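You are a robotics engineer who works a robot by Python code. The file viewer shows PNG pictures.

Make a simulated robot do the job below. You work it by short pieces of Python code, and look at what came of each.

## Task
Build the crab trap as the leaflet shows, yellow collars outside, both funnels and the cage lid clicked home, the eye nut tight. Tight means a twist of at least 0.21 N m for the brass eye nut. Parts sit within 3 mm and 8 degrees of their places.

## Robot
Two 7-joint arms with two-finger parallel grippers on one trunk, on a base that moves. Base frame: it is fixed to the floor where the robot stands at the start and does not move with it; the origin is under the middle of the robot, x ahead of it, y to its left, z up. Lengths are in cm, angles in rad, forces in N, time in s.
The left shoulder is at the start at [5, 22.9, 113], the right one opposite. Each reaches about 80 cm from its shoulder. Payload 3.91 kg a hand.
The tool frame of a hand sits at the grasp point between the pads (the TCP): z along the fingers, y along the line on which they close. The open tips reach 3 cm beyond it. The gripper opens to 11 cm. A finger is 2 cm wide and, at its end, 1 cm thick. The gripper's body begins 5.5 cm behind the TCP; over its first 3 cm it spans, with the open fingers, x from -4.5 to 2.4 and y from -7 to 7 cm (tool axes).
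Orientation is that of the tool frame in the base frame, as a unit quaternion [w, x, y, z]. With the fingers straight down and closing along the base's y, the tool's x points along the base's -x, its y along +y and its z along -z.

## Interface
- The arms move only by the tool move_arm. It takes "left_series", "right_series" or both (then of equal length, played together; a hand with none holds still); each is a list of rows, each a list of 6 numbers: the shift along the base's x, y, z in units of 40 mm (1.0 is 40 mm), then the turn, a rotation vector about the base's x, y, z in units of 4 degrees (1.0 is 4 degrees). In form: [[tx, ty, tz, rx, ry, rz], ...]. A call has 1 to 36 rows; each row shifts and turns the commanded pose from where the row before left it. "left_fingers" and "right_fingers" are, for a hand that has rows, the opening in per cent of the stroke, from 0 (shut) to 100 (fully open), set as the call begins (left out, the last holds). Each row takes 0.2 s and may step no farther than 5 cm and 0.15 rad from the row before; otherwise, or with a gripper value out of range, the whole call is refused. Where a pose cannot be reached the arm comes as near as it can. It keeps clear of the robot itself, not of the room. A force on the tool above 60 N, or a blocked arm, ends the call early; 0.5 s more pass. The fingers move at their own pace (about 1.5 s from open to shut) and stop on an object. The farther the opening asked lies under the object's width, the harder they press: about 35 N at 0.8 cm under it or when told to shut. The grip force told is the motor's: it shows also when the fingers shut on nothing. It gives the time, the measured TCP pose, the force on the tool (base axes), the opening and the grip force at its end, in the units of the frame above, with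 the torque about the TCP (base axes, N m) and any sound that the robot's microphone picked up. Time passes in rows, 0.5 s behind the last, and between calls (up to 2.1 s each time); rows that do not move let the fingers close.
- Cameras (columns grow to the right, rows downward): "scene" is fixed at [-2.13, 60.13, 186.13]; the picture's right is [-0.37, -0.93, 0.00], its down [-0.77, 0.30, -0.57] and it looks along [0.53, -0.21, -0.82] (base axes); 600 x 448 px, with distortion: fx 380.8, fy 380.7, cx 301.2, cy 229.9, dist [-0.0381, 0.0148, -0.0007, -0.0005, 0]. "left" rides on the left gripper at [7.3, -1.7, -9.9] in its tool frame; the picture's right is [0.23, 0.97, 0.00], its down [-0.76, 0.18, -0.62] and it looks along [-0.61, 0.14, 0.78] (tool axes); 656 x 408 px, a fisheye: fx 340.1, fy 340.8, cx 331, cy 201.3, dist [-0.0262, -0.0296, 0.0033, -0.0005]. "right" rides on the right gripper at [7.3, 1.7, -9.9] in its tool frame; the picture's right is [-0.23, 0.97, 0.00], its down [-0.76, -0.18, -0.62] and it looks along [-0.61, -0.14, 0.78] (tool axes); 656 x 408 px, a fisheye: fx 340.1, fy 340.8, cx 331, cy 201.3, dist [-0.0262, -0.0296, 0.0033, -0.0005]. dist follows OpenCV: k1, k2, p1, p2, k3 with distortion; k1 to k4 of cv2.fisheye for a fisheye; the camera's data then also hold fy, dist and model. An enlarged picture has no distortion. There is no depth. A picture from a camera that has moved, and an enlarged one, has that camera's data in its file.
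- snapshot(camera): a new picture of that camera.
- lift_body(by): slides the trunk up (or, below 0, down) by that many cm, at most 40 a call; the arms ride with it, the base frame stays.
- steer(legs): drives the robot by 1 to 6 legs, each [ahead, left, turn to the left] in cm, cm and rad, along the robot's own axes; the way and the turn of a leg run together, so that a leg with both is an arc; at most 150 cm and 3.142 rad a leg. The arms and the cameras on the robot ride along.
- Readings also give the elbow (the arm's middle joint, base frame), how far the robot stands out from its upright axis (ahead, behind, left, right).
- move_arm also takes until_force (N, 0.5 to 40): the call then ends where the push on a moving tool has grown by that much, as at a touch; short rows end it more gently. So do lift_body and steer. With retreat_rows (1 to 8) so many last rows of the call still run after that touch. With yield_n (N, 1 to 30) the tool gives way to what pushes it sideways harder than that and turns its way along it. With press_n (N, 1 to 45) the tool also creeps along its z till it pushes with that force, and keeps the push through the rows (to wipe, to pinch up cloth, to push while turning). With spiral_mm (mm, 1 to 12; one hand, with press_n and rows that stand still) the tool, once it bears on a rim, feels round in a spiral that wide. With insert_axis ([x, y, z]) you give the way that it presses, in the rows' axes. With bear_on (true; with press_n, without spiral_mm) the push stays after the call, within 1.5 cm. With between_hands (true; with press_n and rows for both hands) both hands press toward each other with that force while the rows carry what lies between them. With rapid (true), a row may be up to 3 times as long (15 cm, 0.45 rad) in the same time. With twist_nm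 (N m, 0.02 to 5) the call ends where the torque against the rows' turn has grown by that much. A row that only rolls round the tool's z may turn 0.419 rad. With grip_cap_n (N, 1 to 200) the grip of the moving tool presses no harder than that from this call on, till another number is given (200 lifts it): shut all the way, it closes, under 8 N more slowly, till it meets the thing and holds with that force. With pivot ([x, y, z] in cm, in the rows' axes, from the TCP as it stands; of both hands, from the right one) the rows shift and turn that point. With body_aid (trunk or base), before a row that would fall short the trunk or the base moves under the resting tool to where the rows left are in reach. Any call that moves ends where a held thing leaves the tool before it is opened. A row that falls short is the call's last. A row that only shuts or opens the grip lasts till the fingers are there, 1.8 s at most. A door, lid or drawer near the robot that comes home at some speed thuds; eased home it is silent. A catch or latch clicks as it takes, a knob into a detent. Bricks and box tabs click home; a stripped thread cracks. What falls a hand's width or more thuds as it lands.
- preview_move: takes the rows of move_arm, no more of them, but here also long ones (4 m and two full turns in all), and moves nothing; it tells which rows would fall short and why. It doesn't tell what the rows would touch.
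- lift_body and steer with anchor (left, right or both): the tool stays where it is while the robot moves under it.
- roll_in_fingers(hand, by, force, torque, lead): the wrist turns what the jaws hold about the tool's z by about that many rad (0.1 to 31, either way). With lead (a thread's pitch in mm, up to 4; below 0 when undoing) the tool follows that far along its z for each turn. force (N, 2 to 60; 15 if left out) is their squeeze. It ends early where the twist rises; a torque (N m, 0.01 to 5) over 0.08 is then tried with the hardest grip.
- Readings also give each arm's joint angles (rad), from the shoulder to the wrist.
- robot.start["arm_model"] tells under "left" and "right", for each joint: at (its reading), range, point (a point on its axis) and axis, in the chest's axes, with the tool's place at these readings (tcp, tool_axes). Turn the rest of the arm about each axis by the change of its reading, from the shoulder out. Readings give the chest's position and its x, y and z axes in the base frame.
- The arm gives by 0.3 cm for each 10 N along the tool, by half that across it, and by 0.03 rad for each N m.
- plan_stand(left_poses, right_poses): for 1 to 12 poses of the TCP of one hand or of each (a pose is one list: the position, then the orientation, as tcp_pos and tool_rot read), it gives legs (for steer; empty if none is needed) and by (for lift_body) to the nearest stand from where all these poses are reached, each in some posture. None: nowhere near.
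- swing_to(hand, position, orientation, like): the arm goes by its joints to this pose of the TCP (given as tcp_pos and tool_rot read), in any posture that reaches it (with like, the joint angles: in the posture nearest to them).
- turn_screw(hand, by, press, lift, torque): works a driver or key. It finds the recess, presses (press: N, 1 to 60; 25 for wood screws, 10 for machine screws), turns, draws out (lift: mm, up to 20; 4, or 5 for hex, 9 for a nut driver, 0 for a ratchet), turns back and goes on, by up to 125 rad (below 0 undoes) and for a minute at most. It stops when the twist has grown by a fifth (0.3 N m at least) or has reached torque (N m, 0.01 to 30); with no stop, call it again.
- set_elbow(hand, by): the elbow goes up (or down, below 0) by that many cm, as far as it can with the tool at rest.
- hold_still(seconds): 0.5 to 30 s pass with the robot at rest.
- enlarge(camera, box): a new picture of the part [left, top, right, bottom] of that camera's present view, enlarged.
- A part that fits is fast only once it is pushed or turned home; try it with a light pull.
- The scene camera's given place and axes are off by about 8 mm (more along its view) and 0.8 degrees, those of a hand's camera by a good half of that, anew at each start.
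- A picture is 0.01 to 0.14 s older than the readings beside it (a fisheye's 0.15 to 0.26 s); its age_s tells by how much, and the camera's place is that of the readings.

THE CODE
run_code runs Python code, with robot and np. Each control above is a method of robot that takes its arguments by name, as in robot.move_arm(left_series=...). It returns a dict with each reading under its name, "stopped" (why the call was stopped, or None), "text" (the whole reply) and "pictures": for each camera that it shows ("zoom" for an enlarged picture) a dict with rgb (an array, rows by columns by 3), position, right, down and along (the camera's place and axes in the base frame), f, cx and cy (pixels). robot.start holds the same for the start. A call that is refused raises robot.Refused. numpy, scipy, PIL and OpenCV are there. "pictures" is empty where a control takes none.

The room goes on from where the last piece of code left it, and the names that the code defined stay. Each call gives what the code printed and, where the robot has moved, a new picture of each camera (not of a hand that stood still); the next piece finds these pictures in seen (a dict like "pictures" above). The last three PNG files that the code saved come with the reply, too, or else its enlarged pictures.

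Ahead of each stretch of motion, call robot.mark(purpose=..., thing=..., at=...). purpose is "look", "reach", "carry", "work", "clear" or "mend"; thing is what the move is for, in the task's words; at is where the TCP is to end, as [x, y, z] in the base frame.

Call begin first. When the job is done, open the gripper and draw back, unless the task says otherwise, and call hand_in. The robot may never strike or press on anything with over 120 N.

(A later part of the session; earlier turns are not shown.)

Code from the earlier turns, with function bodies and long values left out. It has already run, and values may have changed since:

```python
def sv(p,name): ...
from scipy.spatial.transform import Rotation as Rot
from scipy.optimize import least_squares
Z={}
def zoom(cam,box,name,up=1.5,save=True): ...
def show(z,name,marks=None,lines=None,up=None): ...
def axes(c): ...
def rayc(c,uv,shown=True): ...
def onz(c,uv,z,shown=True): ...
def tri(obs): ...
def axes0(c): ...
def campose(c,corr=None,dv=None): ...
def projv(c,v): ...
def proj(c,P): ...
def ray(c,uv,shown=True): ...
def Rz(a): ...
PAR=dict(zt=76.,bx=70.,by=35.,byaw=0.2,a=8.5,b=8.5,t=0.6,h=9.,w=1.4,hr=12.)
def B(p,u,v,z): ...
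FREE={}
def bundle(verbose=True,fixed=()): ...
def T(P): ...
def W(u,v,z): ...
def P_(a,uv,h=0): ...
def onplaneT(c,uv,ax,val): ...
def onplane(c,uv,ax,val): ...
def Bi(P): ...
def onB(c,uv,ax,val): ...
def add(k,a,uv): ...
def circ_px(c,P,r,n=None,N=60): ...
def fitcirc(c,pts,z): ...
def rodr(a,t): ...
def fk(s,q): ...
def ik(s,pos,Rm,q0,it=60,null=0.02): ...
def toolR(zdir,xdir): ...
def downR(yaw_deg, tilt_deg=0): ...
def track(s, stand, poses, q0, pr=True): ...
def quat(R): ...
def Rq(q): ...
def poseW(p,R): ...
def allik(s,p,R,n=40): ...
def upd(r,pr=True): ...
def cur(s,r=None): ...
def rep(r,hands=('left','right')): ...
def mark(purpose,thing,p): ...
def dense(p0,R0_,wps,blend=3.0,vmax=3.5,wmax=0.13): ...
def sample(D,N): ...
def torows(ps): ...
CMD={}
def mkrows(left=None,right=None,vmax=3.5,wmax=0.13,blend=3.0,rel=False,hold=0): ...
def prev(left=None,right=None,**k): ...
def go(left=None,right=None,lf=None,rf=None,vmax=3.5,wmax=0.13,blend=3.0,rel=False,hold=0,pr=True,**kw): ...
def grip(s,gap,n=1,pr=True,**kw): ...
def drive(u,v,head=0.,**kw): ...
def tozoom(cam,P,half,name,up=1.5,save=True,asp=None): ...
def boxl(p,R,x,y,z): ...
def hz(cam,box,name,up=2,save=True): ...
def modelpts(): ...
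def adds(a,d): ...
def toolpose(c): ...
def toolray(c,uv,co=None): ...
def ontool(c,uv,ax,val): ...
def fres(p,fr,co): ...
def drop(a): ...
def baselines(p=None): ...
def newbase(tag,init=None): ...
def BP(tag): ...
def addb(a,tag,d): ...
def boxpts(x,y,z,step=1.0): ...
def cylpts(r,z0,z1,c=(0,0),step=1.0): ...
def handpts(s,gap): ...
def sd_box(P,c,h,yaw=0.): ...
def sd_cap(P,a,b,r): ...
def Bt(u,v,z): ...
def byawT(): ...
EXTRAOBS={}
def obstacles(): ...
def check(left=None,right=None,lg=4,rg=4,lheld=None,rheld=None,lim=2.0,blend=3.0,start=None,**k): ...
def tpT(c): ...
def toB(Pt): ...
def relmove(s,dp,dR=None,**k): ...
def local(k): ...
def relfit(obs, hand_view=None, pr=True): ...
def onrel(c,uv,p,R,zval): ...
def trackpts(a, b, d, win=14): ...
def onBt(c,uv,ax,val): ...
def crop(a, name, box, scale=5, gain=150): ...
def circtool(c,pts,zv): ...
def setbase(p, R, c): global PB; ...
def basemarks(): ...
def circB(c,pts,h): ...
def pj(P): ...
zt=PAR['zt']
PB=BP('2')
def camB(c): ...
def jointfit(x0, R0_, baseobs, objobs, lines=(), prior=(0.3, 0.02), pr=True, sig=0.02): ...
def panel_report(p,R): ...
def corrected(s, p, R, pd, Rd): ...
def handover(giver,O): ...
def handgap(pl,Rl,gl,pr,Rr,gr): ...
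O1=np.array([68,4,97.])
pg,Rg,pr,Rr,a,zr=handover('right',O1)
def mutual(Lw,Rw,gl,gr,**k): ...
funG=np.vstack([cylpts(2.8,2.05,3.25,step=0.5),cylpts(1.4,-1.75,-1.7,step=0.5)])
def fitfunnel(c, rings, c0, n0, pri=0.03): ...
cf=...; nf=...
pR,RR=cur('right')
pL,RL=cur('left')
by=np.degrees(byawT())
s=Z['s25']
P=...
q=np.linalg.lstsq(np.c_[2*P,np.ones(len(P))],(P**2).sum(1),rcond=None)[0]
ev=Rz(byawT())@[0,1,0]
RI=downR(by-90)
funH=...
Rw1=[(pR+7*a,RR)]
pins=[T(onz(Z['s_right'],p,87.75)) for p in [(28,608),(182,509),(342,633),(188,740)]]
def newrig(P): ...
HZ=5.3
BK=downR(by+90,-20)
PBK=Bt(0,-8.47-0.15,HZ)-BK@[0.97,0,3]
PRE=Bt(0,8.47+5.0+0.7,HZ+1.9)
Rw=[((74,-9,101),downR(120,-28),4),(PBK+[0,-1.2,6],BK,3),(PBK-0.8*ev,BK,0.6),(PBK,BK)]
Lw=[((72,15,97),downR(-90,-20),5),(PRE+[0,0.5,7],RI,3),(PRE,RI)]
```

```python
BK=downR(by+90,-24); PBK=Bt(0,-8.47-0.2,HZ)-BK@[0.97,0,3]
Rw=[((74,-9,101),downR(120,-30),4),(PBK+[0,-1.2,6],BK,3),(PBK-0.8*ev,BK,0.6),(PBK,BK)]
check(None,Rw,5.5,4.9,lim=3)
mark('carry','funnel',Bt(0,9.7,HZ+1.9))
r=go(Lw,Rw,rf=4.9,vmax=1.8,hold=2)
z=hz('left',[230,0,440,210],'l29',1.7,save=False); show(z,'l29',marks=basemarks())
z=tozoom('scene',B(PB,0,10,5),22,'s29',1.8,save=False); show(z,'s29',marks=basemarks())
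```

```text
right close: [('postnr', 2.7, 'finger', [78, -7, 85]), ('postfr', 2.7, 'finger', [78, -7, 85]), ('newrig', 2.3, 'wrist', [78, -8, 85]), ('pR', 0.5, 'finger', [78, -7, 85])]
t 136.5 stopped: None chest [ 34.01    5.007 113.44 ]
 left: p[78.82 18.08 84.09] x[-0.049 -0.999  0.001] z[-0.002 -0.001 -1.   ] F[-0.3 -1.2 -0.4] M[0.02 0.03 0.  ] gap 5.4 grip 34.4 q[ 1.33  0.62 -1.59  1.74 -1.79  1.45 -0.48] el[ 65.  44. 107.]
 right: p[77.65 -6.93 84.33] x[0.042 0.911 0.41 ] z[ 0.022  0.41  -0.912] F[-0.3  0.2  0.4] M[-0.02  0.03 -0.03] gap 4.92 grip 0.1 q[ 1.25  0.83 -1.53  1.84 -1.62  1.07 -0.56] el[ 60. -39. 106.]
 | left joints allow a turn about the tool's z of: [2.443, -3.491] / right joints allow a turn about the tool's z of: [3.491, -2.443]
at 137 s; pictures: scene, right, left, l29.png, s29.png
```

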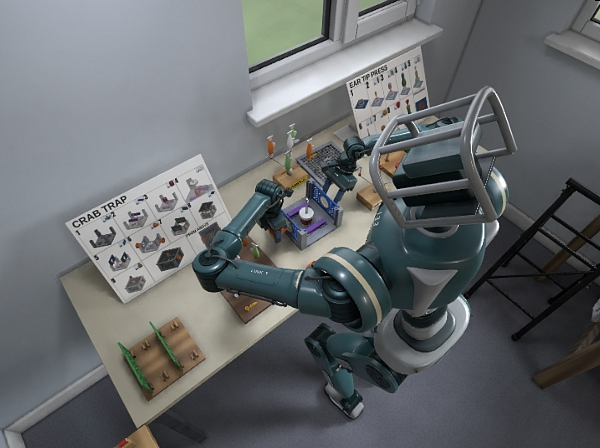

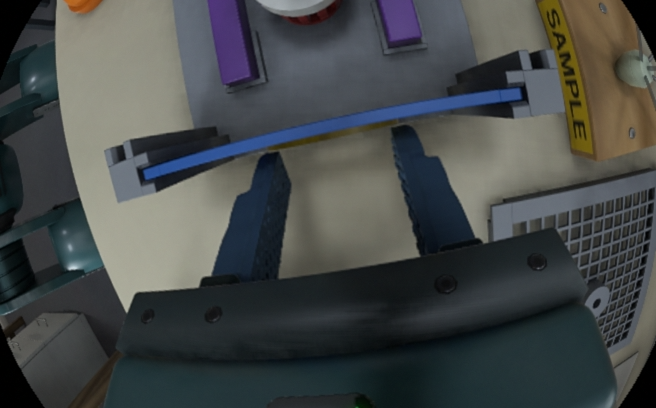

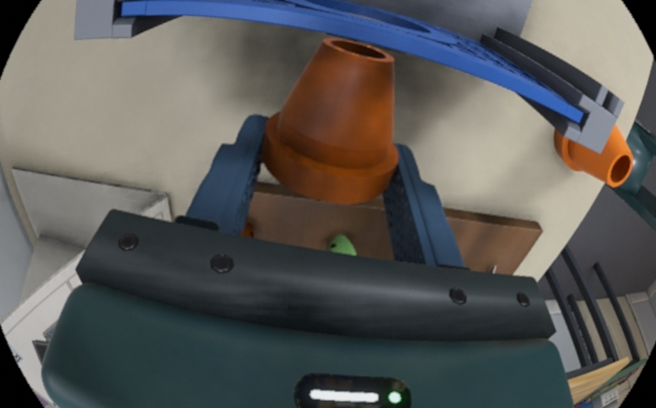

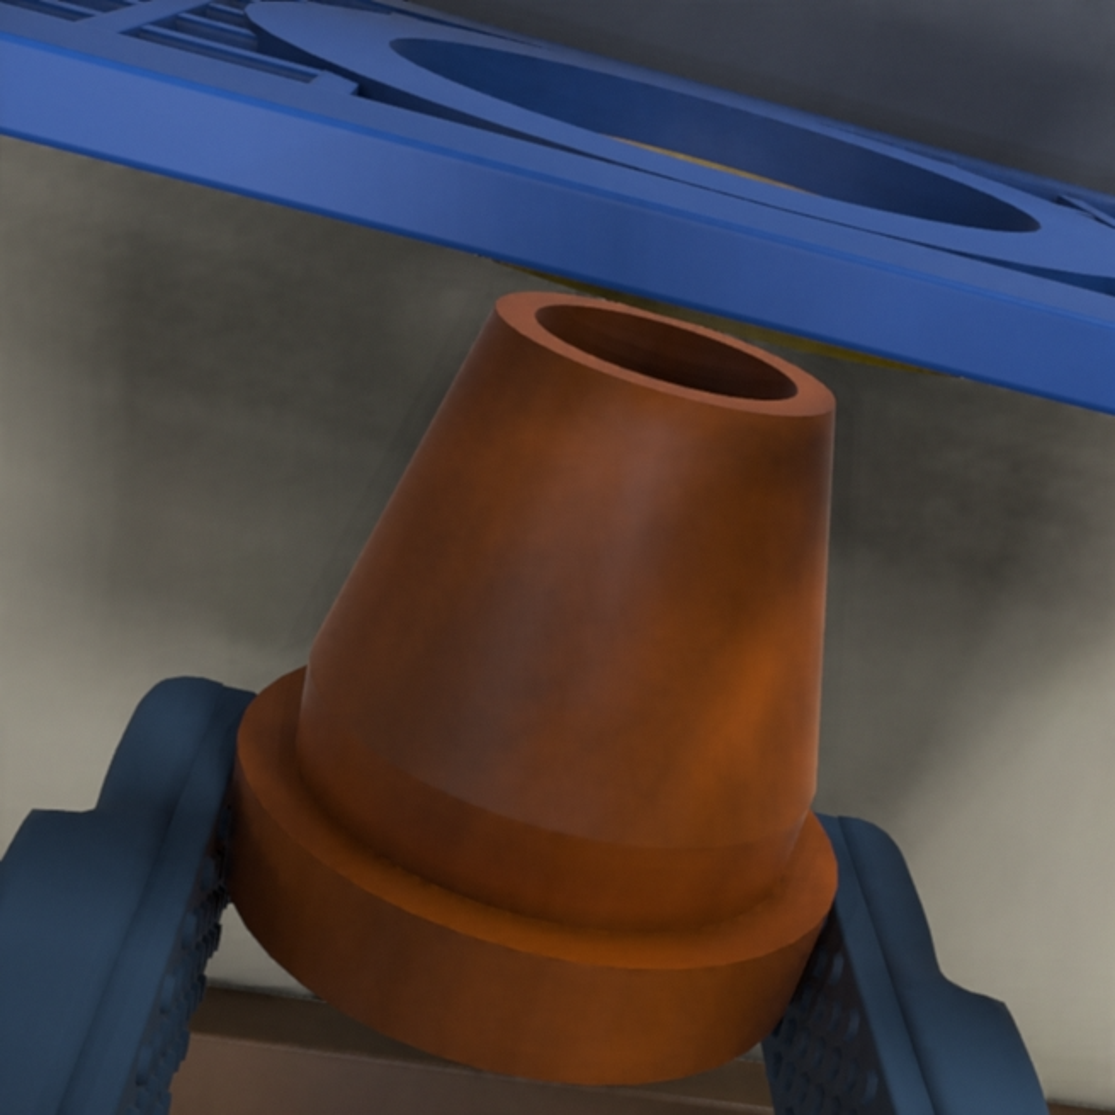

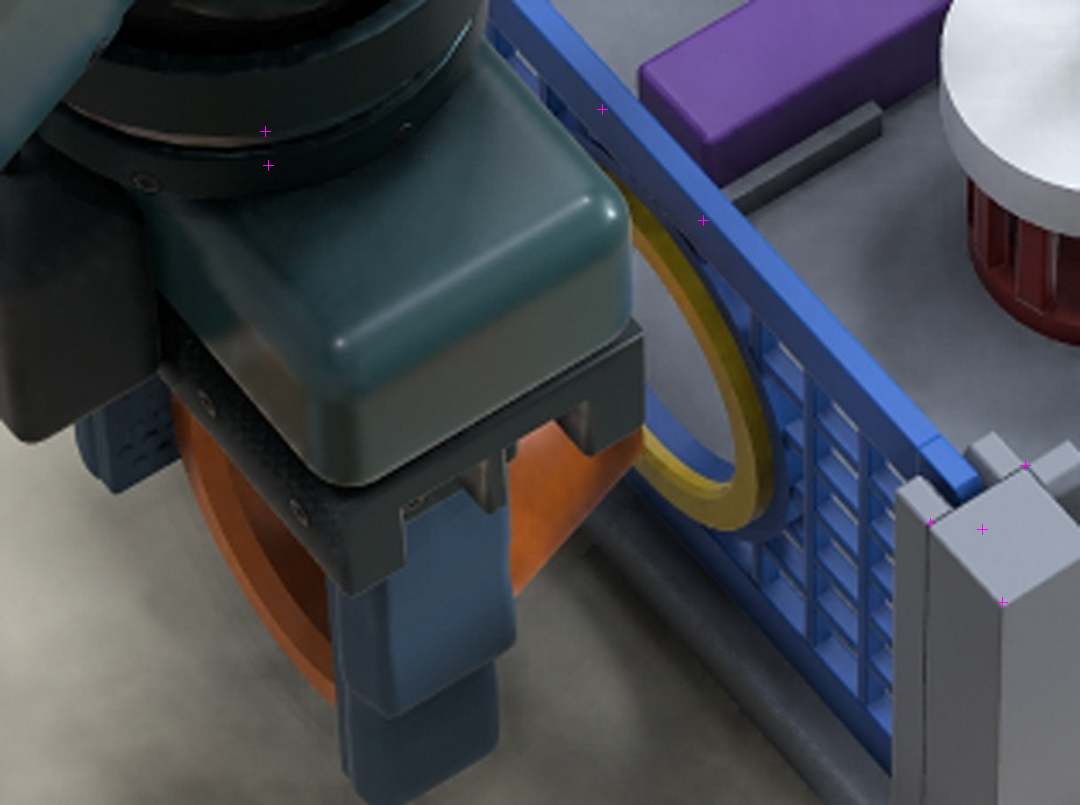

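```python
c=Z['l29']
rings=[(1.25,2.75,[(237,745),(262,690),(270,835),(400,915),(560,963),(700,967),(810,930),(838,878)]),(0,2.75,[(240,915),(330,1005),(450,1060),(590,1085),(720,1065)]),(5.0,1.35,[(495,307),(530,291),(600,375),(780,416),(835,402),(790,360)])]
cf,nf=fitfunnel(c,rings,np.array([0.04,0,1.9]),[1,0,0]); print('funnel',cf,nf)
pt,Rt=tpT(c); pB=toB(pt); RB=Rz(-byawT())@Rt; print('tool in base',pB,RB[:,0])
hp=[(390,46),(420,37),(500,100),(600,135),(800,188),(1000,232),(1042,224),(960,178),(800,119),(600,63)]
for rr in (2.3,2.35,2.4):
    ch_,nh=fitfunnel(c,[(0,rr,hp)],RB.T@(np.array([0,7.79,5.3])-pB),RB.T@np.array([0,-1,0]),pri=0.01); print(rr,'hole in tool',ch_,nh,'in base',pB+RB@ch_)
s=Z['s29']
for vv in (8.44,8.5):
    P=np.array([onBt(s,uv,1,vv) for uv in [(640,228),(700,310),(745,410),(757,490),(725,531),(680,510),(640,470)]])[:,[0,2]]
    q=np.linalg.lstsq(np.c_[2*P,np.ones(len(P))],(P**2).sum(1),rcond=None)[0]; print('collar',q[:2],np.sqrt(q[2]+q[0]**2+q[1]**2))
print('panel top edge',[pB+RB@ontool(c,uv,2,pB[2]-9.23) for uv in [(0,34),(1114,312),(0,134),(1114,414)]])
```

```text
res [0.03 0.01 0.12 0.05 0.03 0.01 0.02 0.01 0.01 0.03 0.03 0.03 0.01 0.03 0.01 0.01 0.01 0.01 0.01]
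funnel [ 0.038 -0.012  1.855] [ 1.     0.003 -0.015]
tool in base [ 0.003 14.365  7.126] [-0.008 -1.     0.003]
res [0.   0.02 0.   0.01 0.02 0.01 0.   0.01 0.01 0.02]
2.3 hole in tool [ 6.504 -0.056  1.651] [ 1.    -0.009 -0.007] in base [0.008 7.856 5.496]
res [0.01 0.02 0.   0.01 0.02 0.01 0.   0.01 0.01 0.02]
2.35 hole in tool [ 6.479 -0.01   1.955] [ 1.    -0.01  -0.008] in base [-0.039  7.879  5.192]
res [0.   0.03 0.01 0.01 0.02 0.01 0.01 0.01 0.01 0.02]
2.4 hole in tool [ 6.468 -0.001  2.116] [ 1.    -0.008 -0.007] in base [-0.048  7.89   5.031]
collar [0.005 5.111] 2.977080556925989
collar [-0.083  5.258] 2.9728614655130414
panel top edge [array([3.798, 7.954, 9.252]), array([-1.71 ,  7.892,  9.251]), array([3.796, 8.354, 9.25 ]), array([-1.933,  8.342,  9.249])]
at 137 s; pictures: none, as the robot has not moved
```

```python
z=tozoom('scene',B(PB,0,-7.8,5),20,'s30',2)
```

```text
at 137 s; pictures: s30.png
```

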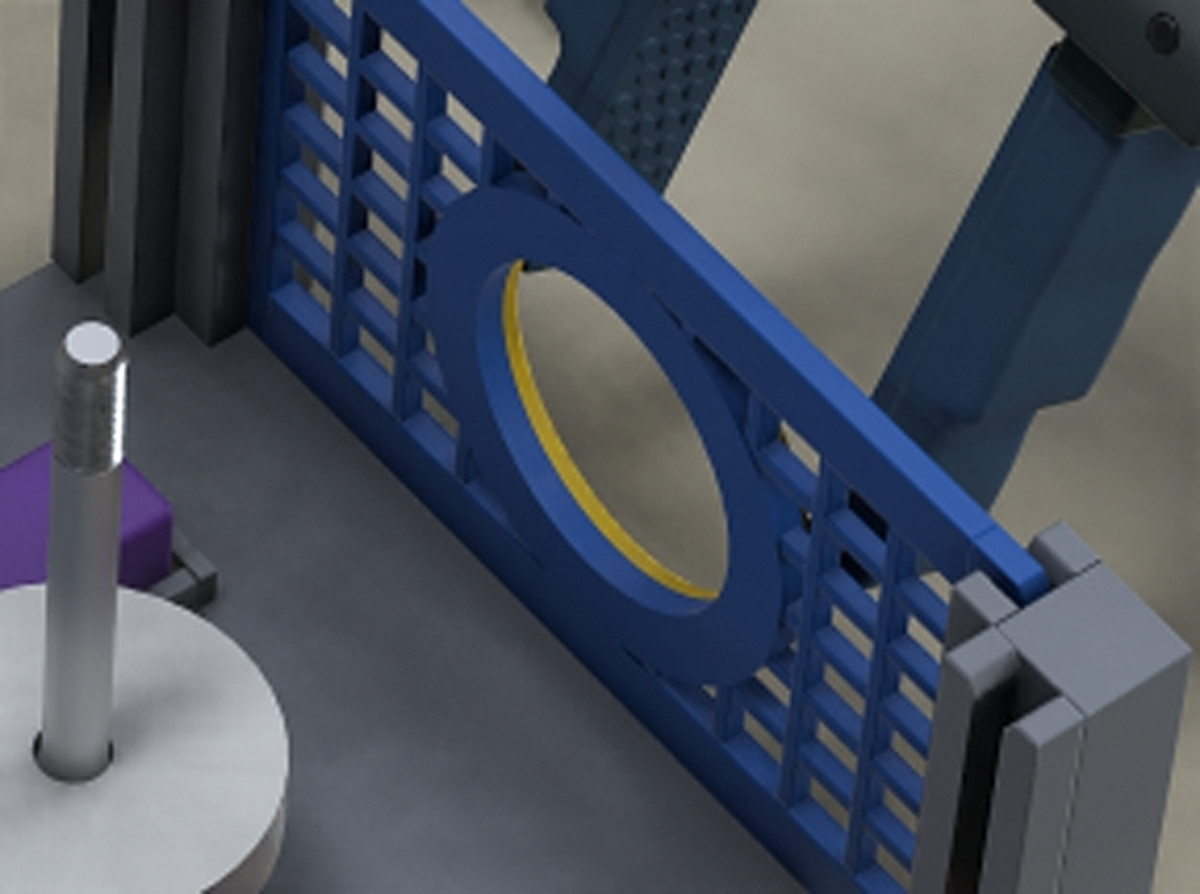

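```python
s=Z['s30']
for vv in (-7.75,-7.8,-7.85):
    P=np.array([onBt(s,uv,1,vv) for uv in [(530,259),(490,278),(476,335),(500,435),(560,535),(630,597),(690,615),(722,590),(729,530),(700,430),(640,335),(580,280)]])[:,[0,2]]
    q=np.linalg.lstsq(np.c_[2*P,np.ones(len(P))],(P**2).sum(1),rcond=None)[0]; print(vv,'hole',q[:2],np.sqrt(q[2]+q[0]**2+q[1]**2),'bottom',[onBt(s,uv,1,vv)[2].round(2) for uv in [(250,330),(520,600),(808,890)]],'top',[onBt(s,uv,1,vv)[2].round(2) for uv in [(420,0),(700,275),(972,541)]])
```

```text
-7.75 hole [-0.047  5.246] 2.373178692242694 bottom [np.float64(0.97), np.float64(1.04), np.float64(1.07)] top [np.float64(9.53), np.float64(9.53), np.float64(9.54)]
-7.8 hole [0.006 5.158] 2.375206104839733 bottom [np.float64(0.88), np.float64(0.94), np.float64(0.98)] top [np.float64(9.44), np.float64(9.44), np.float64(9.45)]
-7.85 hole [0.059 5.069] 2.3772335174367565 bottom [np.float64(0.79), np.float64(0.85), np.float64(0.88)] top [np.float64(9.36), np.float64(9.36), np.float64(9.37)]
at 137 s; pictures: none, as the robot has not moved
```

```python
pc,Rc=CMD['left']; ev=Rz(byawT())@[0,1,0]; eu=Rz(byawT())@[1,0,0]
mark('work','funnel',Bt(0,9.7,6.9))
Rn=Rz(0.005)@Rc
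r=go(left=[(pc-1.5*ev+[0,0,-0.22],Rn,0),(pc-4.9*ev+[0,0,-0.22],Rn)],vmax=0.35,rel=True,until_force=8); rep(r,('right',))
z=tozoom('scene',B(PB,0,9,5),22,'s31',1.5)
```

```text
t 140.1 stopped: stopped in row 15 (left hand): the force on the tool changed by as much as was asked; the commanded pose now lies on the row's line, as far along as the tool got chest [ 33.994   4.992 113.44 ]
 left: p[78.39 13.97 83.92] x[-0.043 -0.999  0.006] z[ 0.002 -0.006 -1.   ] F[0.1 0.9 2.2] M[-0.06  0.02  0.03] gap 5.4 grip 34.4 q[ 1.32  0.51 -1.59  1.7  -1.8   1.46 -0.41] el[ 66.  42. 106.]
 | left joints allow a turn about the tool's z of: [2.618, -3.491] / stopped in row 15 (left hand): the force on the tool changed by as much as was asked; the commanded pose now lies on the row's line, as far along as the tool got
t 140.1 stopped: stopped in row 15 (left hand): the force on the tool changed by as much as was asked; the commanded pose now lies on the row's line, as far along as the tool got chest [ 33.994   4.992 113.44 ]
 right: p[77.63 -6.97 84.35] x[0.042 0.91  0.412] z[ 0.021  0.411 -0.911] F[-0.9  0.   0.2] M[-0.05  0.02 -0.04] gap 4.92 grip 0.0 q[ 1.25  0.83 -1.53  1.85 -1.62  1.07 -0.56] el[ 61. -40. 106.]
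 | left joints allow a turn about the tool's z of: [2.618, -3.491] / stopped in row 15 (left hand): the force on the tool changed by as much as was asked; the commanded pose now lies on the row's line, as far along as the tool got
at 140 s; pictures: scene, left, s31.png
```

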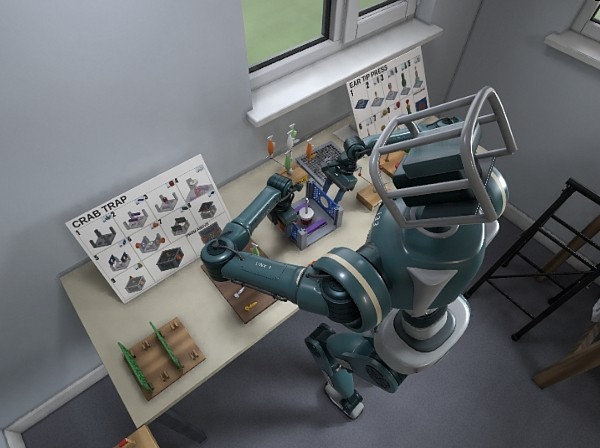

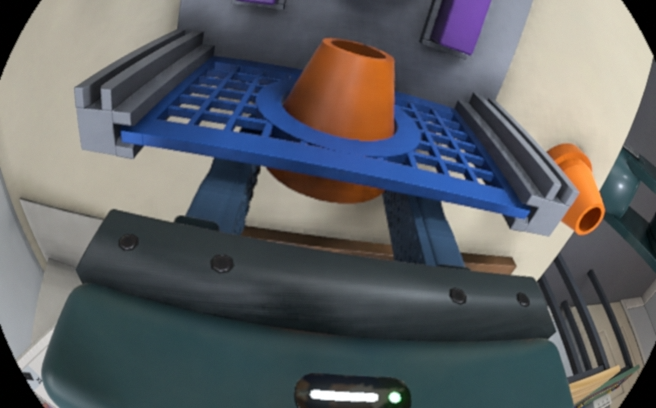

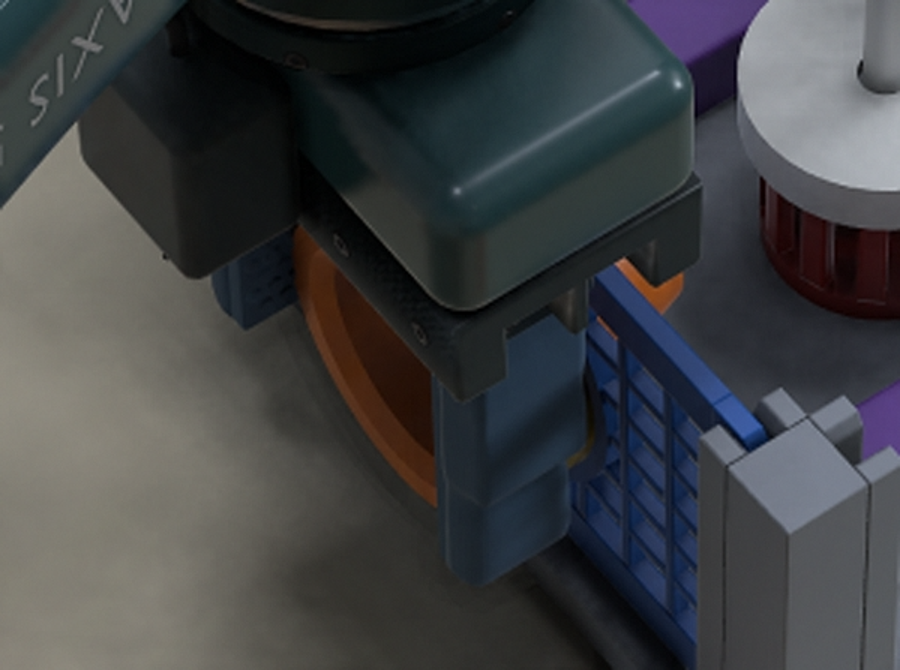

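```python
z=hz('left',[240,20,440,220],'l32',1.7)
z=hz('right',[240,90,440,190],'r32',1.3)
```

```text
at 140 s; pictures: l32.png, r32.png
```

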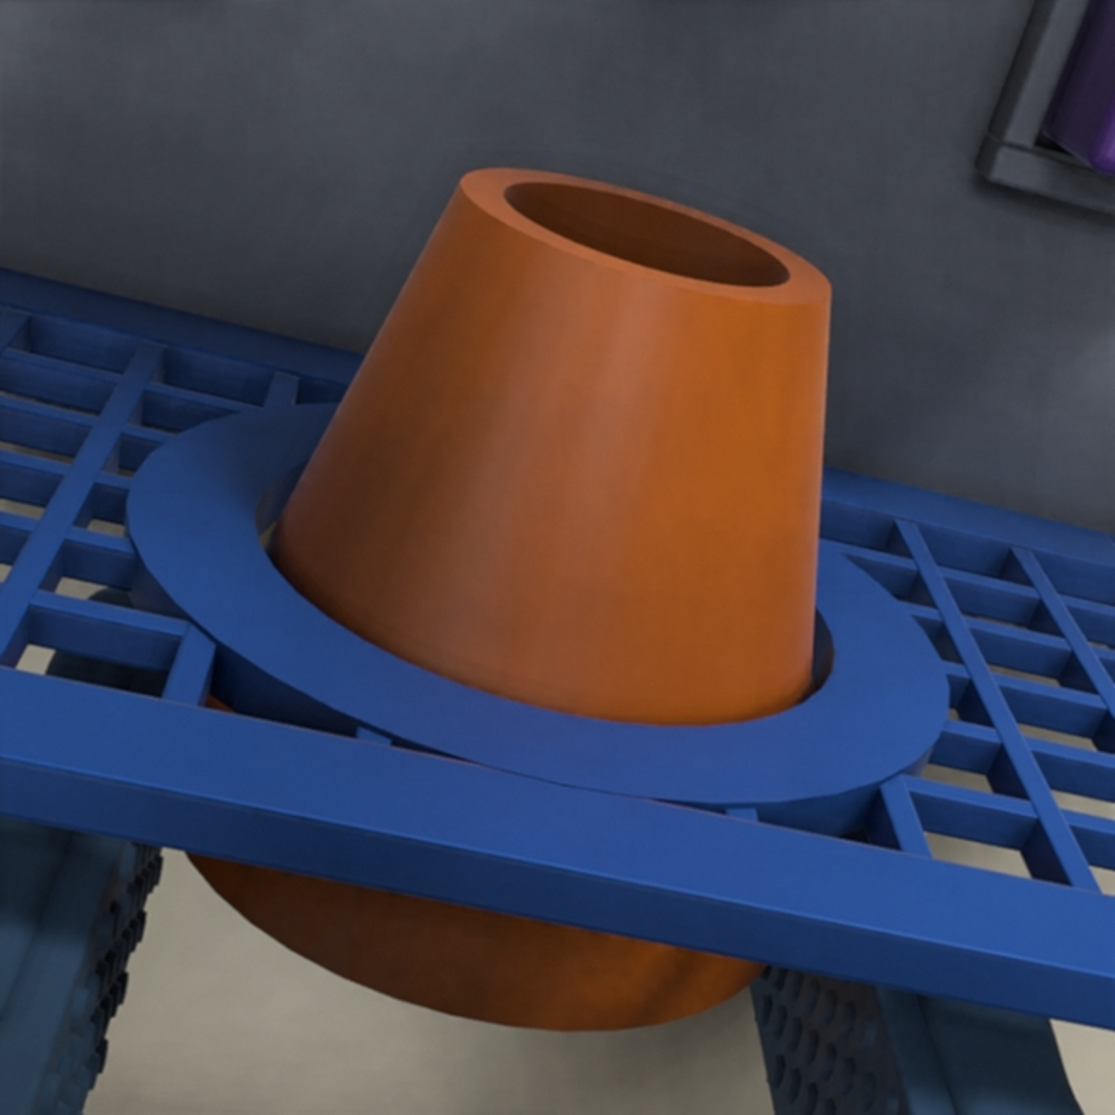

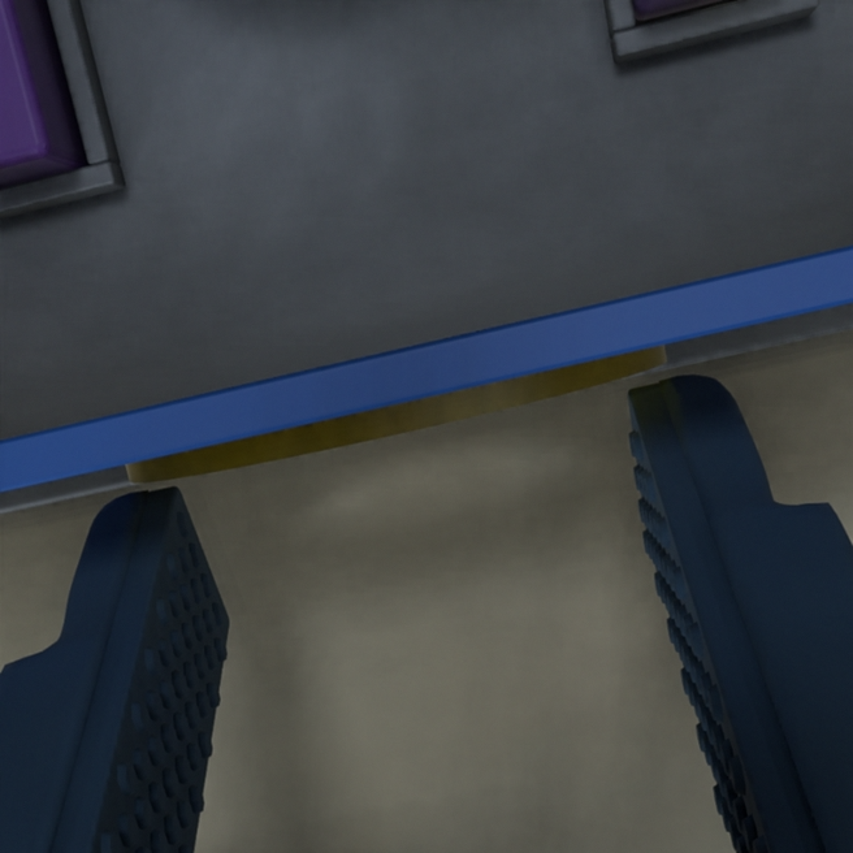

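```python
c=Z['l32']
hp=[(256,518),(275,487),(280,572),(360,638),(480,692),(600,720),(700,726),(800,703),(833,660),(822,617)]
op=[(126,510),(160,443),(190,617),(330,707),(560,785),(750,803),(900,773),(950,695),(900,603)]
ch_,nh=fitfunnel(c,[(0,2.37,hp)],np.array([2.45,0,1.9]),[1,0,0],pri=0.01); print('hole',ch_,nh)
for rr in (3.3,3.35,3.4):
    ch_,nh=fitfunnel(c,[(0,2.37,hp),(0,rr,op)],np.array([2.45,0,1.9]),[1,0,0],pri=0.02); print(rr,'hole',ch_,nh)
cf2,nf2=fitfunnel(c,[(0,2.75,[(188,852),(290,950),(430,1010),(580,1031),(700,1010),(760,972)]),(5.0,1.35,[(460,184),(495,167),(560,247),(700,296),(790,304),(831,289),(780,246),(640,190)])],cf,nf); print('funnel',cf2,nf2)
```

```text
res [0.01 0.02 0.01 0.   0.01 0.01 0.01 0.   0.   0.01]
hole [2.363 0.015 2.094] [ 1.    -0.004 -0.004]
res [0.02 0.06 0.02 0.01 0.01 0.01 0.01 0.02 0.02 0.02 0.02 0.02 0.01 0.01 0.01 0.01 0.03 0.02 0.01]
3.3 hole [ 2.437 -0.007  1.967] [ 1.     0.    -0.013]
res [0.   0.04 0.01 0.01 0.01 0.   0.01 0.01 0.   0.01 0.01 0.01 0.   0.01 0.   0.01 0.01 0.   0.  ]
3.35 hole [2.389 0.006 2.051] [ 1.     0.001 -0.006]
res [0.02 0.01 0.   0.01 0.02 0.01 0.01 0.01 0.01 0.02 0.02 0.01 0.02 0.01 0.01 0.02 0.01 0.03 0.  ]
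3.4 hole [2.335 0.023 2.158] [ 1.    -0.001 -0.001]
res [0.01 0.01 0.   0.   0.   0.02 0.   0.   0.01 0.02 0.   0.01 0.01 0.01]
funnel [ 0.014 -0.023  1.892] [ 1.    0.01 -0.  ]
at 140 s; pictures: none, as the robot has not moved
```

```python
pc,Rc=cur('left'); CMD['left']=(pc,Rc)
r=go(left=[(pc-1.6*ev+[0,0,0.03],Rc)],vmax=0.15,rel=True,until_force=28); rep(r,('right',))
z=hz('left',[240,20,440,220],'l33',1.7)
```

```text
t 142.9 stopped: None chest [ 33.927   4.92  113.42 ]
 left: p[78.42 13.13 83.94] x[-0.044 -0.999 -0.016] z[-0.001  0.016 -1.   ] F[ 0.6 14.9  7.2] M[ 0.23  0.07 -0.1 ] gap 5.36 grip 33.3 q[ 1.33  0.47 -1.59  1.68 -1.8   1.48 -0.39] el[ 67.  40. 106.]
 | left joints allow a turn about the tool's z of: [2.618, -3.491] / heard: snap
t 142.9 stopped: None chest [ 33.927   4.92  113.42 ]
 right: p[77.64 -7.06 84.59] x[0.043 0.913 0.407] z[ 0.02   0.406 -0.914] F[ 0.8 -2.7 -0.4] M[-0.07 -0.02 -0.01] gap 4.92 grip 0.1 q[ 1.25  0.83 -1.53  1.85 -1.62  1.07 -0.56] el[ 61. -40. 106.]
 | left joints allow a turn about the tool's z of: [2.618, -3.491] / heard: snap
at 143 s; pictures: scene, left, l33.png
```

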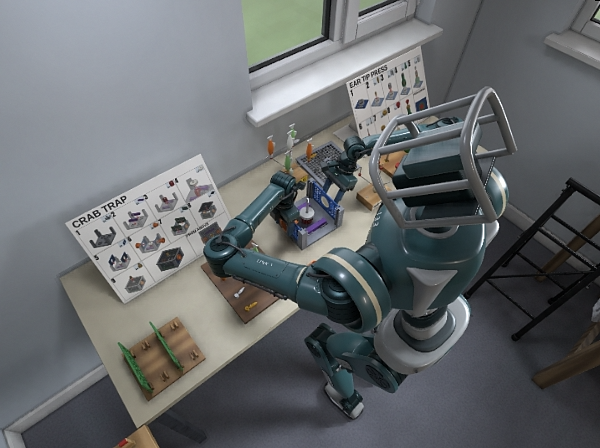

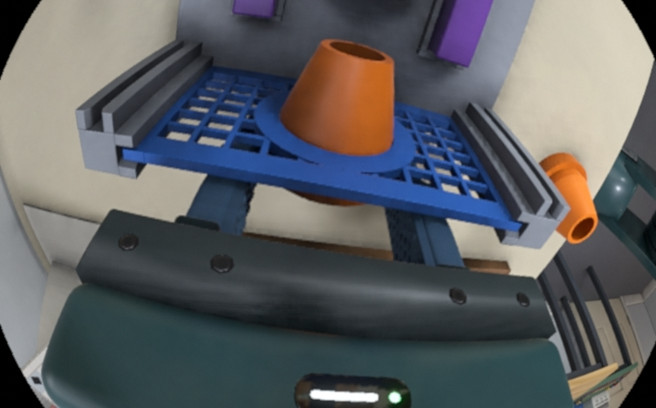

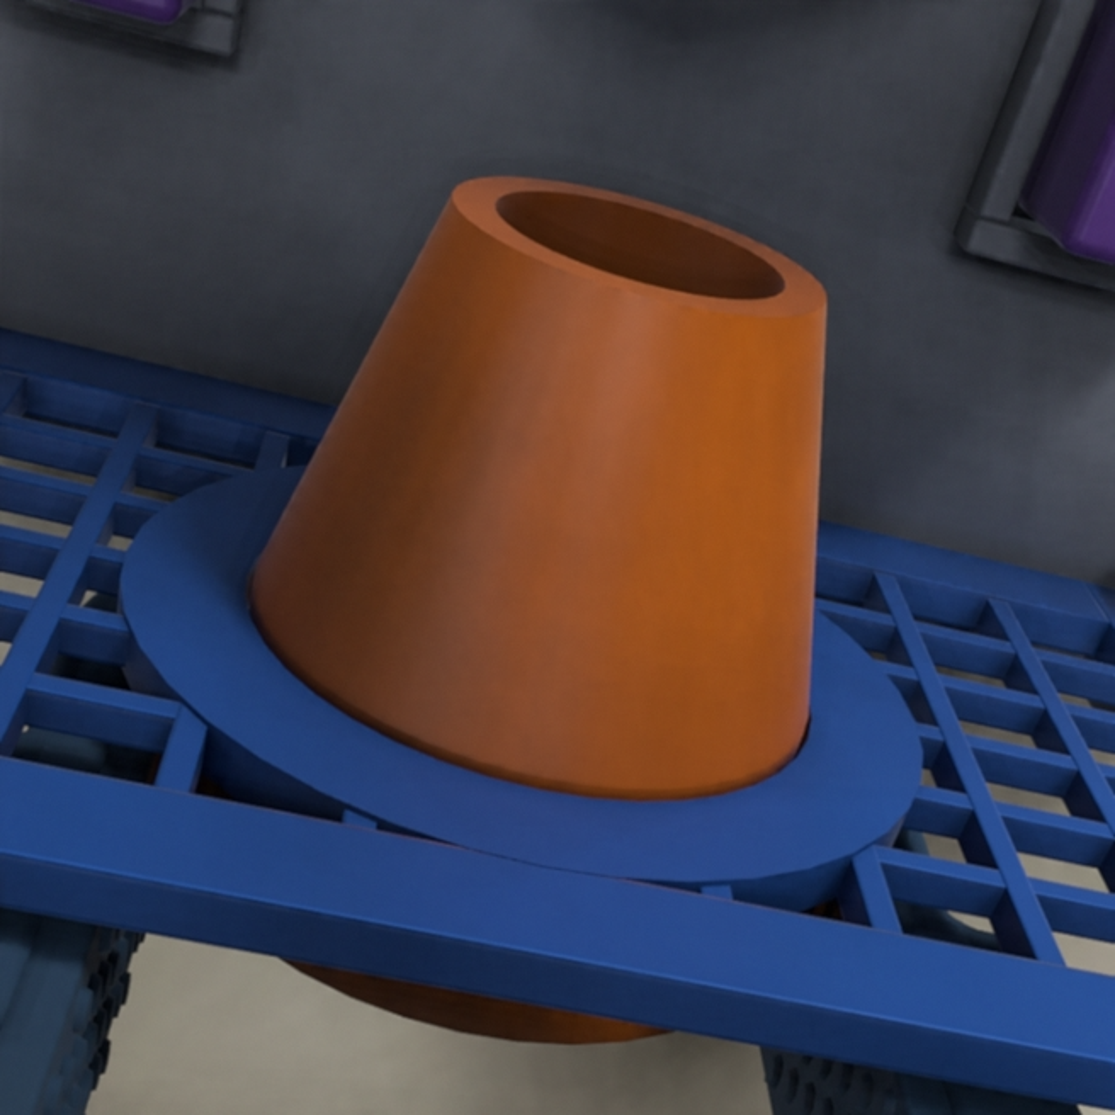

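```python
pc,Rc=CMD['left']
r=go(left=[(pc+0.95*ev+[0,0,0.08],Rc)],vmax=0.3,rel=True,hold=2); rep(r,('right',))
z=hz('left',[240,20,440,220],'l34',1.7,save=False)
print(trackpts('l33','l34',{'tip':(640,250),'grid1':(190,720),'grid2':(860,860),'fence':(965,240)}))
```

```text
t 144.6 stopped: None chest [ 33.983   4.837 113.35 ]
 left: p[78.42 13.19 83.89] x[-0.044 -0.999  0.001] z[-0.002 -0.001 -1.   ] F[ 2.5 -3.4  2.2] M[-0.    0.02 -0.02] gap 5.36 grip 32.8 q[ 1.32  0.48 -1.59  1.69 -1.8   1.47 -0.4 ] el[ 66.  40. 106.]
 | left joints allow a turn about the tool's z of: [2.618, -3.491]
t 144.6 stopped: None chest [ 33.983   4.837 113.35 ]
 right: p[77.67 -7.08 84.57] x[0.042 0.91  0.412] z[ 0.021  0.411 -0.911] F[ 0.1 -0.8  0.1] M[-0.03 -0.01  0.  ] gap 4.92 grip 0.0 q[ 1.25  0.83 -1.53  1.85 -1.62  1.07 -0.56] el[ 61. -40. 106.]
 | left joints allow a turn about the tool's z of: [2.618, -3.491]
{'tip': (np.float32(637.7), np.float32(248.5)), 'grid1': (np.float32(188.8), np.float32(718.1)), 'grid2': (np.float32(859.7), np.float32(857.8)), 'fence': (np.float32(960.2), np.float32(233.4))}
at 145 s; pictures: scene, 256_zoom.png
```

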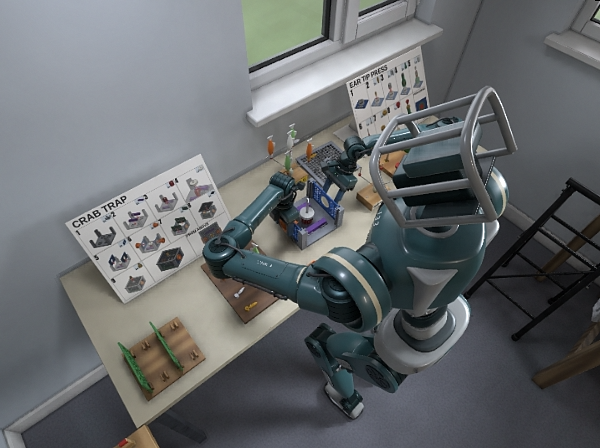

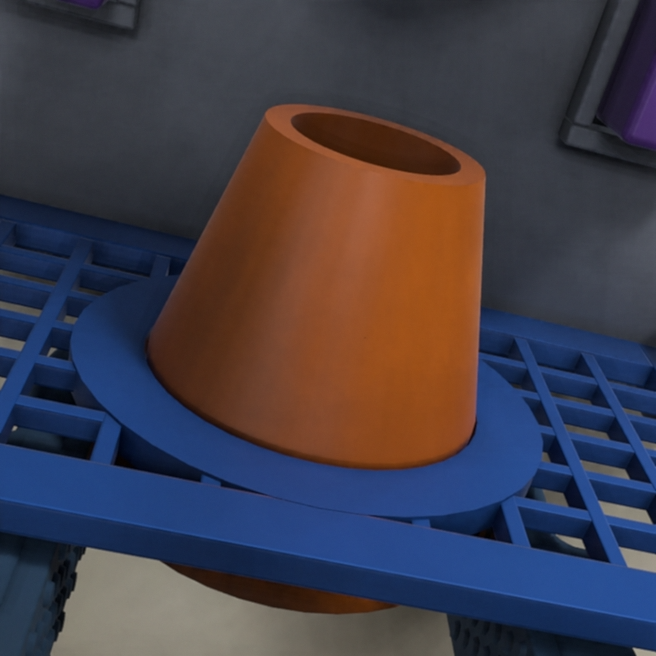

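```python
mark('clear','funnel',(78.5,15,93))
r=grip('left',7.0,pr=False)
pL,RL=cur('left'); pR,RR=cur('right')
FA=T(FREE['funA_top']); print(FA, T(onz(Z['s_fA'],(593,335),zt+5.0))); FA=np.array([FA[0],FA[1],zt+3.28])
pg,Rg,pr,Rr,a,zr=handover('left',O1); WR=pr-8*zr
EXTRAOBS['fL']=lambda P:np.minimum(sd_cap(P,Bt(0,9.0,5.05),Bt(0,9.01,5.05),2.8),sd_cap(P,Bt(0,7,5.05),Bt(0,5.5,5.05),1.8))
Lw=[(pL+[0,2.5,1.5],RL,1.5),((74,19,92),downR(-90),4),(FA+[0,0,10],downR(-90),3),(FA,downR(-90))]
Rw=[(pR+[0,-1.2,1.5],RR,1),(pR+[-2,-1.5,12],RR,4),(WR,Rr)]
check(Lw,Rw,7,7.2); w=mutual(Lw,Rw,7,7.2,vmax=2.0); prev(Lw,Rw,vmax=2.0)
```

```text
[60.904 14.686 81.84 ] [60.955 14.689 81.86 ]
left close: [('postnl', 1.5, 'finger', [78, 14, 84]), ('postfl', 1.7, 'finger', [78, 13, 84]), ('pL', -0.1, 'finger', [78, 13, 84]), ('fL', 0.6, 'finger', [78, 14, 84])]
right close: [('postnr', 1.6, 'finger', [78, -7, 85]), ('postfr', 1.5, 'finger', [78, -7, 85]), ('pR', 0.5, 'finger', [78, -7, 85])]
hands near: {'cam-cam': 3.9}
rows 19 preview: every row is in reach
at 146 s; pictures: scene, left
```

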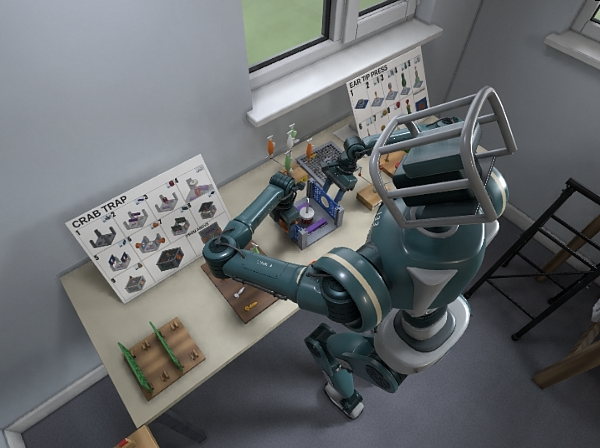

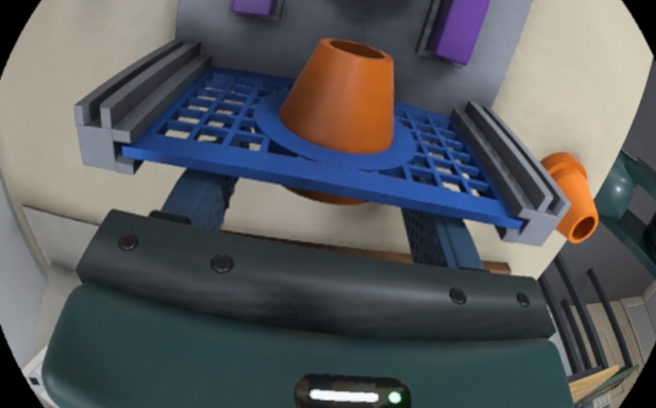

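```python
FA=np.array([60.95,14.69,zt+3.28]); Lw[-1]=(FA,downR(-90))
mark('reach','second funnel',FA)
r=go(Lw,Rw,rf=7.2,vmax=2.0,hold=1)
z=tozoom('scene',B(PB,0,0,5),45,'s35',1.8,save=False); show(z,'s35',marks=basemarks())
```

```text
t 149.7 stopped: None chest [ 33.977   4.881 113.3  ]
 left: p[61.1  14.82 80.05] x[ 0.003 -1.    -0.001] z[ 0.002  0.001 -1.   ] F[0.2 0.5 0.2] M[ 0.01  0.01 -0.04] gap 6.93 grip 0.1 q[ 1.17  0.63 -1.75  2.27 -2.09  1.48  0.12] el[ 63.  44. 103.]
 right: p[ 67.83  -3.04 103.78] x[0.003 0.71  0.704] z[ 0.002  0.704 -0.71 ] F[-0.1  0.4 -0.1] M[-0.01  0.    0.01] gap 7.23 grip 0.1 q[ 1.42  1.03 -1.25  2.28 -1.24  1.03 -0.37] el[ 57. -44. 111.]
 | left joints allow a turn about the tool's z of: [3.491, -3.316] / right joints allow a turn about the tool's z of: [3.491, -2.618]
at 150 s; pictures: scene, right, left, s35.png
```

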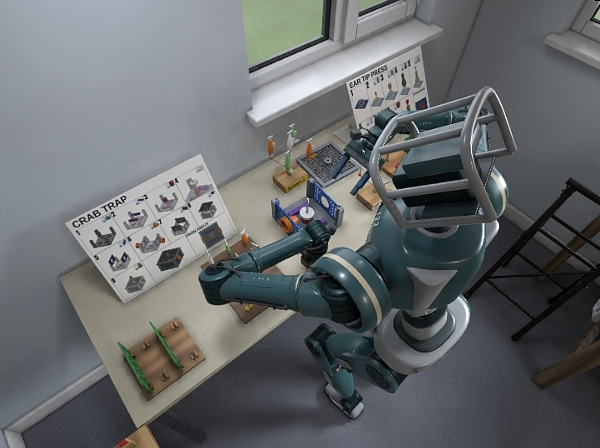

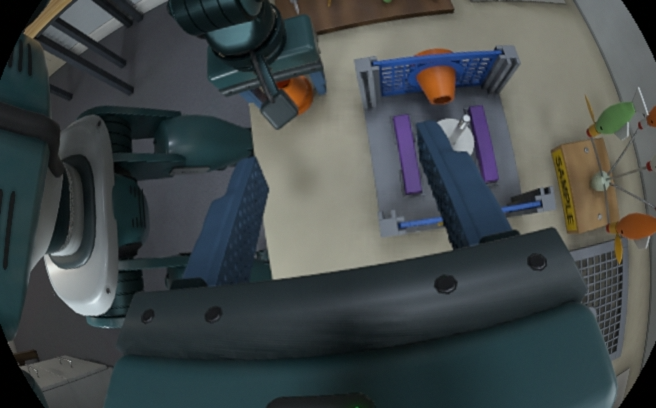

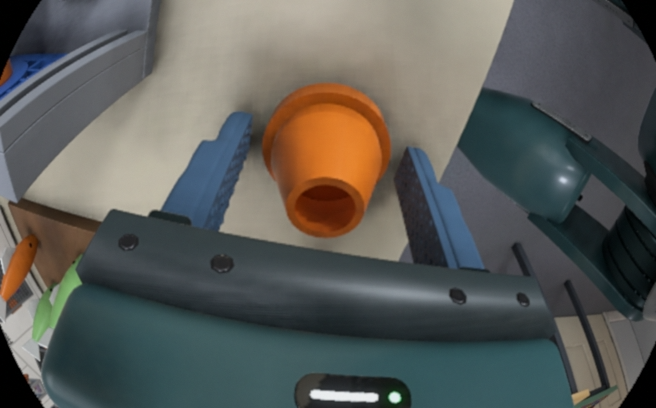

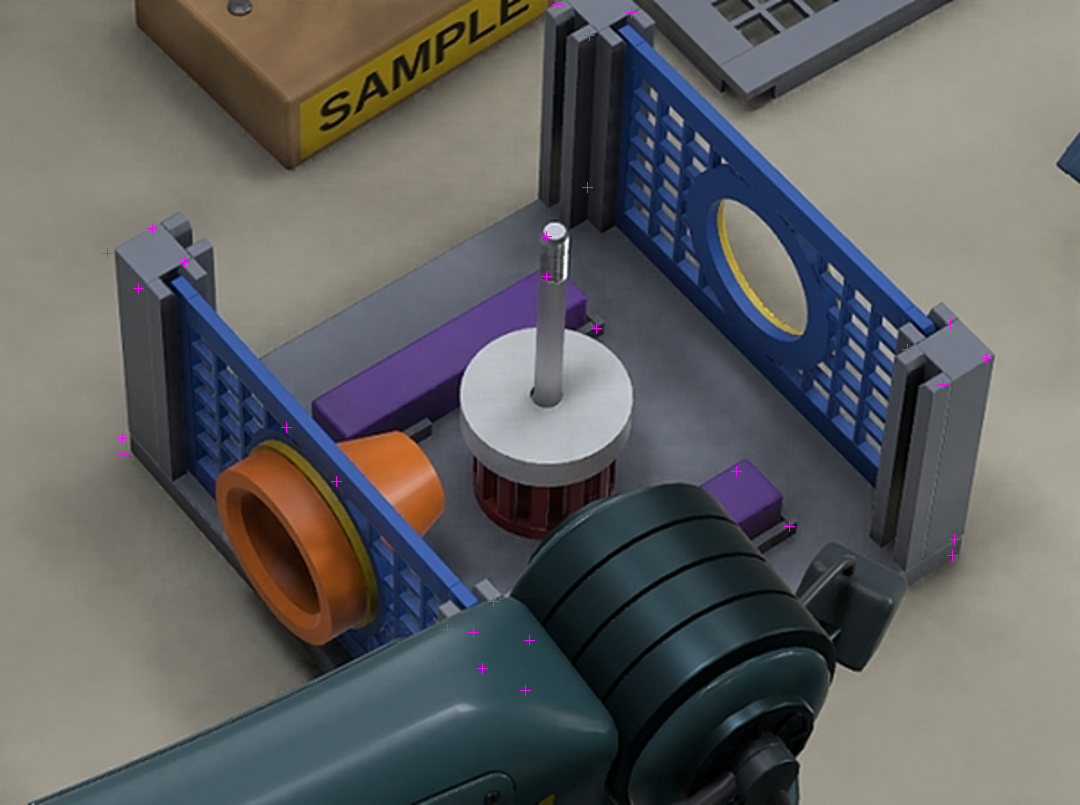

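```python
def fitbase(obs):
    global PB
    L=[(k,)+ray(Z[a],uv) for a,d in obs for k,uv in d.items()]
    def res(x):
        p={**PAR,'bx':x[0],'by':x[1],'byaw':x[2]}
        return np.concatenate([np.cross(B(p,*local(k))-o,d) for k,o,d in L])/0.03
    s=least_squares(res,[PB['bx'],PB['by'],PB['byaw']],loss='soft_l1'); PB={**PAR,'bx':s.x[0],'by':s.x[1],'byaw':s.x[2]}
    print('base',Bt(0,0,0),np.degrees(byawT()),'res',np.round(np.linalg.norm(res(s.x).reshape(-1,3),axis=1)*0.03,2))
fitbase([('s35',dict(rod=(555,231),post_fl=(115,249),posti_fl=(192,258),postv_fl=(161,224),postu_fl=(147,285),post_nr=(994,355),posti_nr=(915,346),postv_nr=(951,381),base_fl=(131,451),posti_fr=(598,30)))])
r=grip('left',4.9)
pL,RL=cur('left')
mid=Rot.from_rotvec(0.5*Rot.from_matrix(Rg@downR(-90).T).as_rotvec()).as_matrix()@downR(-90)
Lw=[(pL+[0,0,9],RL,4),((65,13,97),mid,5),(pg,Rg)]
check(Lw,None,lg=5.6,lheld=funG); w=mutual(Lw,None,5.6,7.2); rows,PS=mkrows(Lw,None,vmax=2.5); pv=robot.preview_move(**rows); print(pv['text'])
if 'every row' in pv['text'] and min(list(w.values())+[9])>2.5:
    mark('carry','second funnel',pg)
    r=go(Lw,None,vmax=2.5,hold=2)
    z=hz('right',[230,0,430,200],'r36',1.5)
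```

```text
base [78.056  3.468 76.86 ] -2.6395538946101005 res [0.04 0.01 0.01 0.01 0.04 0.01 0.02 0.01 0.03 0.06]
t 150.9 stopped: None chest [ 33.977   4.881 113.3  ]
 left: p[61.1  14.82 80.05] x[ 0.001 -1.     0.   ] z[ 0.003 -0.    -1.   ] F[-0.7 -0.2  0.2] M[ 0.02  0.02 -0.01] gap 5.47 grip 20.8 q[ 1.17  0.63 -1.75  2.27 -2.09  1.48  0.12] el[ 63.  44. 103.]
 | left joints allow a turn about the tool's z of: [3.491, -3.316]
left close: []
hands near: {'finger-finger': 3.5}
every row is in reach
t 155.2 stopped: None chest [ 33.977   4.881 113.36 ]
 left: p[67.99  6.3  99.24] x[-1.    -0.    -0.001] z[ 0.001 -0.708 -0.706] F[ 0.1 -0.3 -0.2] M[-0.01  0.    0.02] gap 5.47 grip 21.1 q[ 1.31  0.8  -1.32  2.24 -1.53  0.95 -1.77] el[ 61.  49. 108.]
 | left joints allow a turn about the tool's z of: [1.222, -4.712]
at 155 s; pictures: scene, left, r36.png
```

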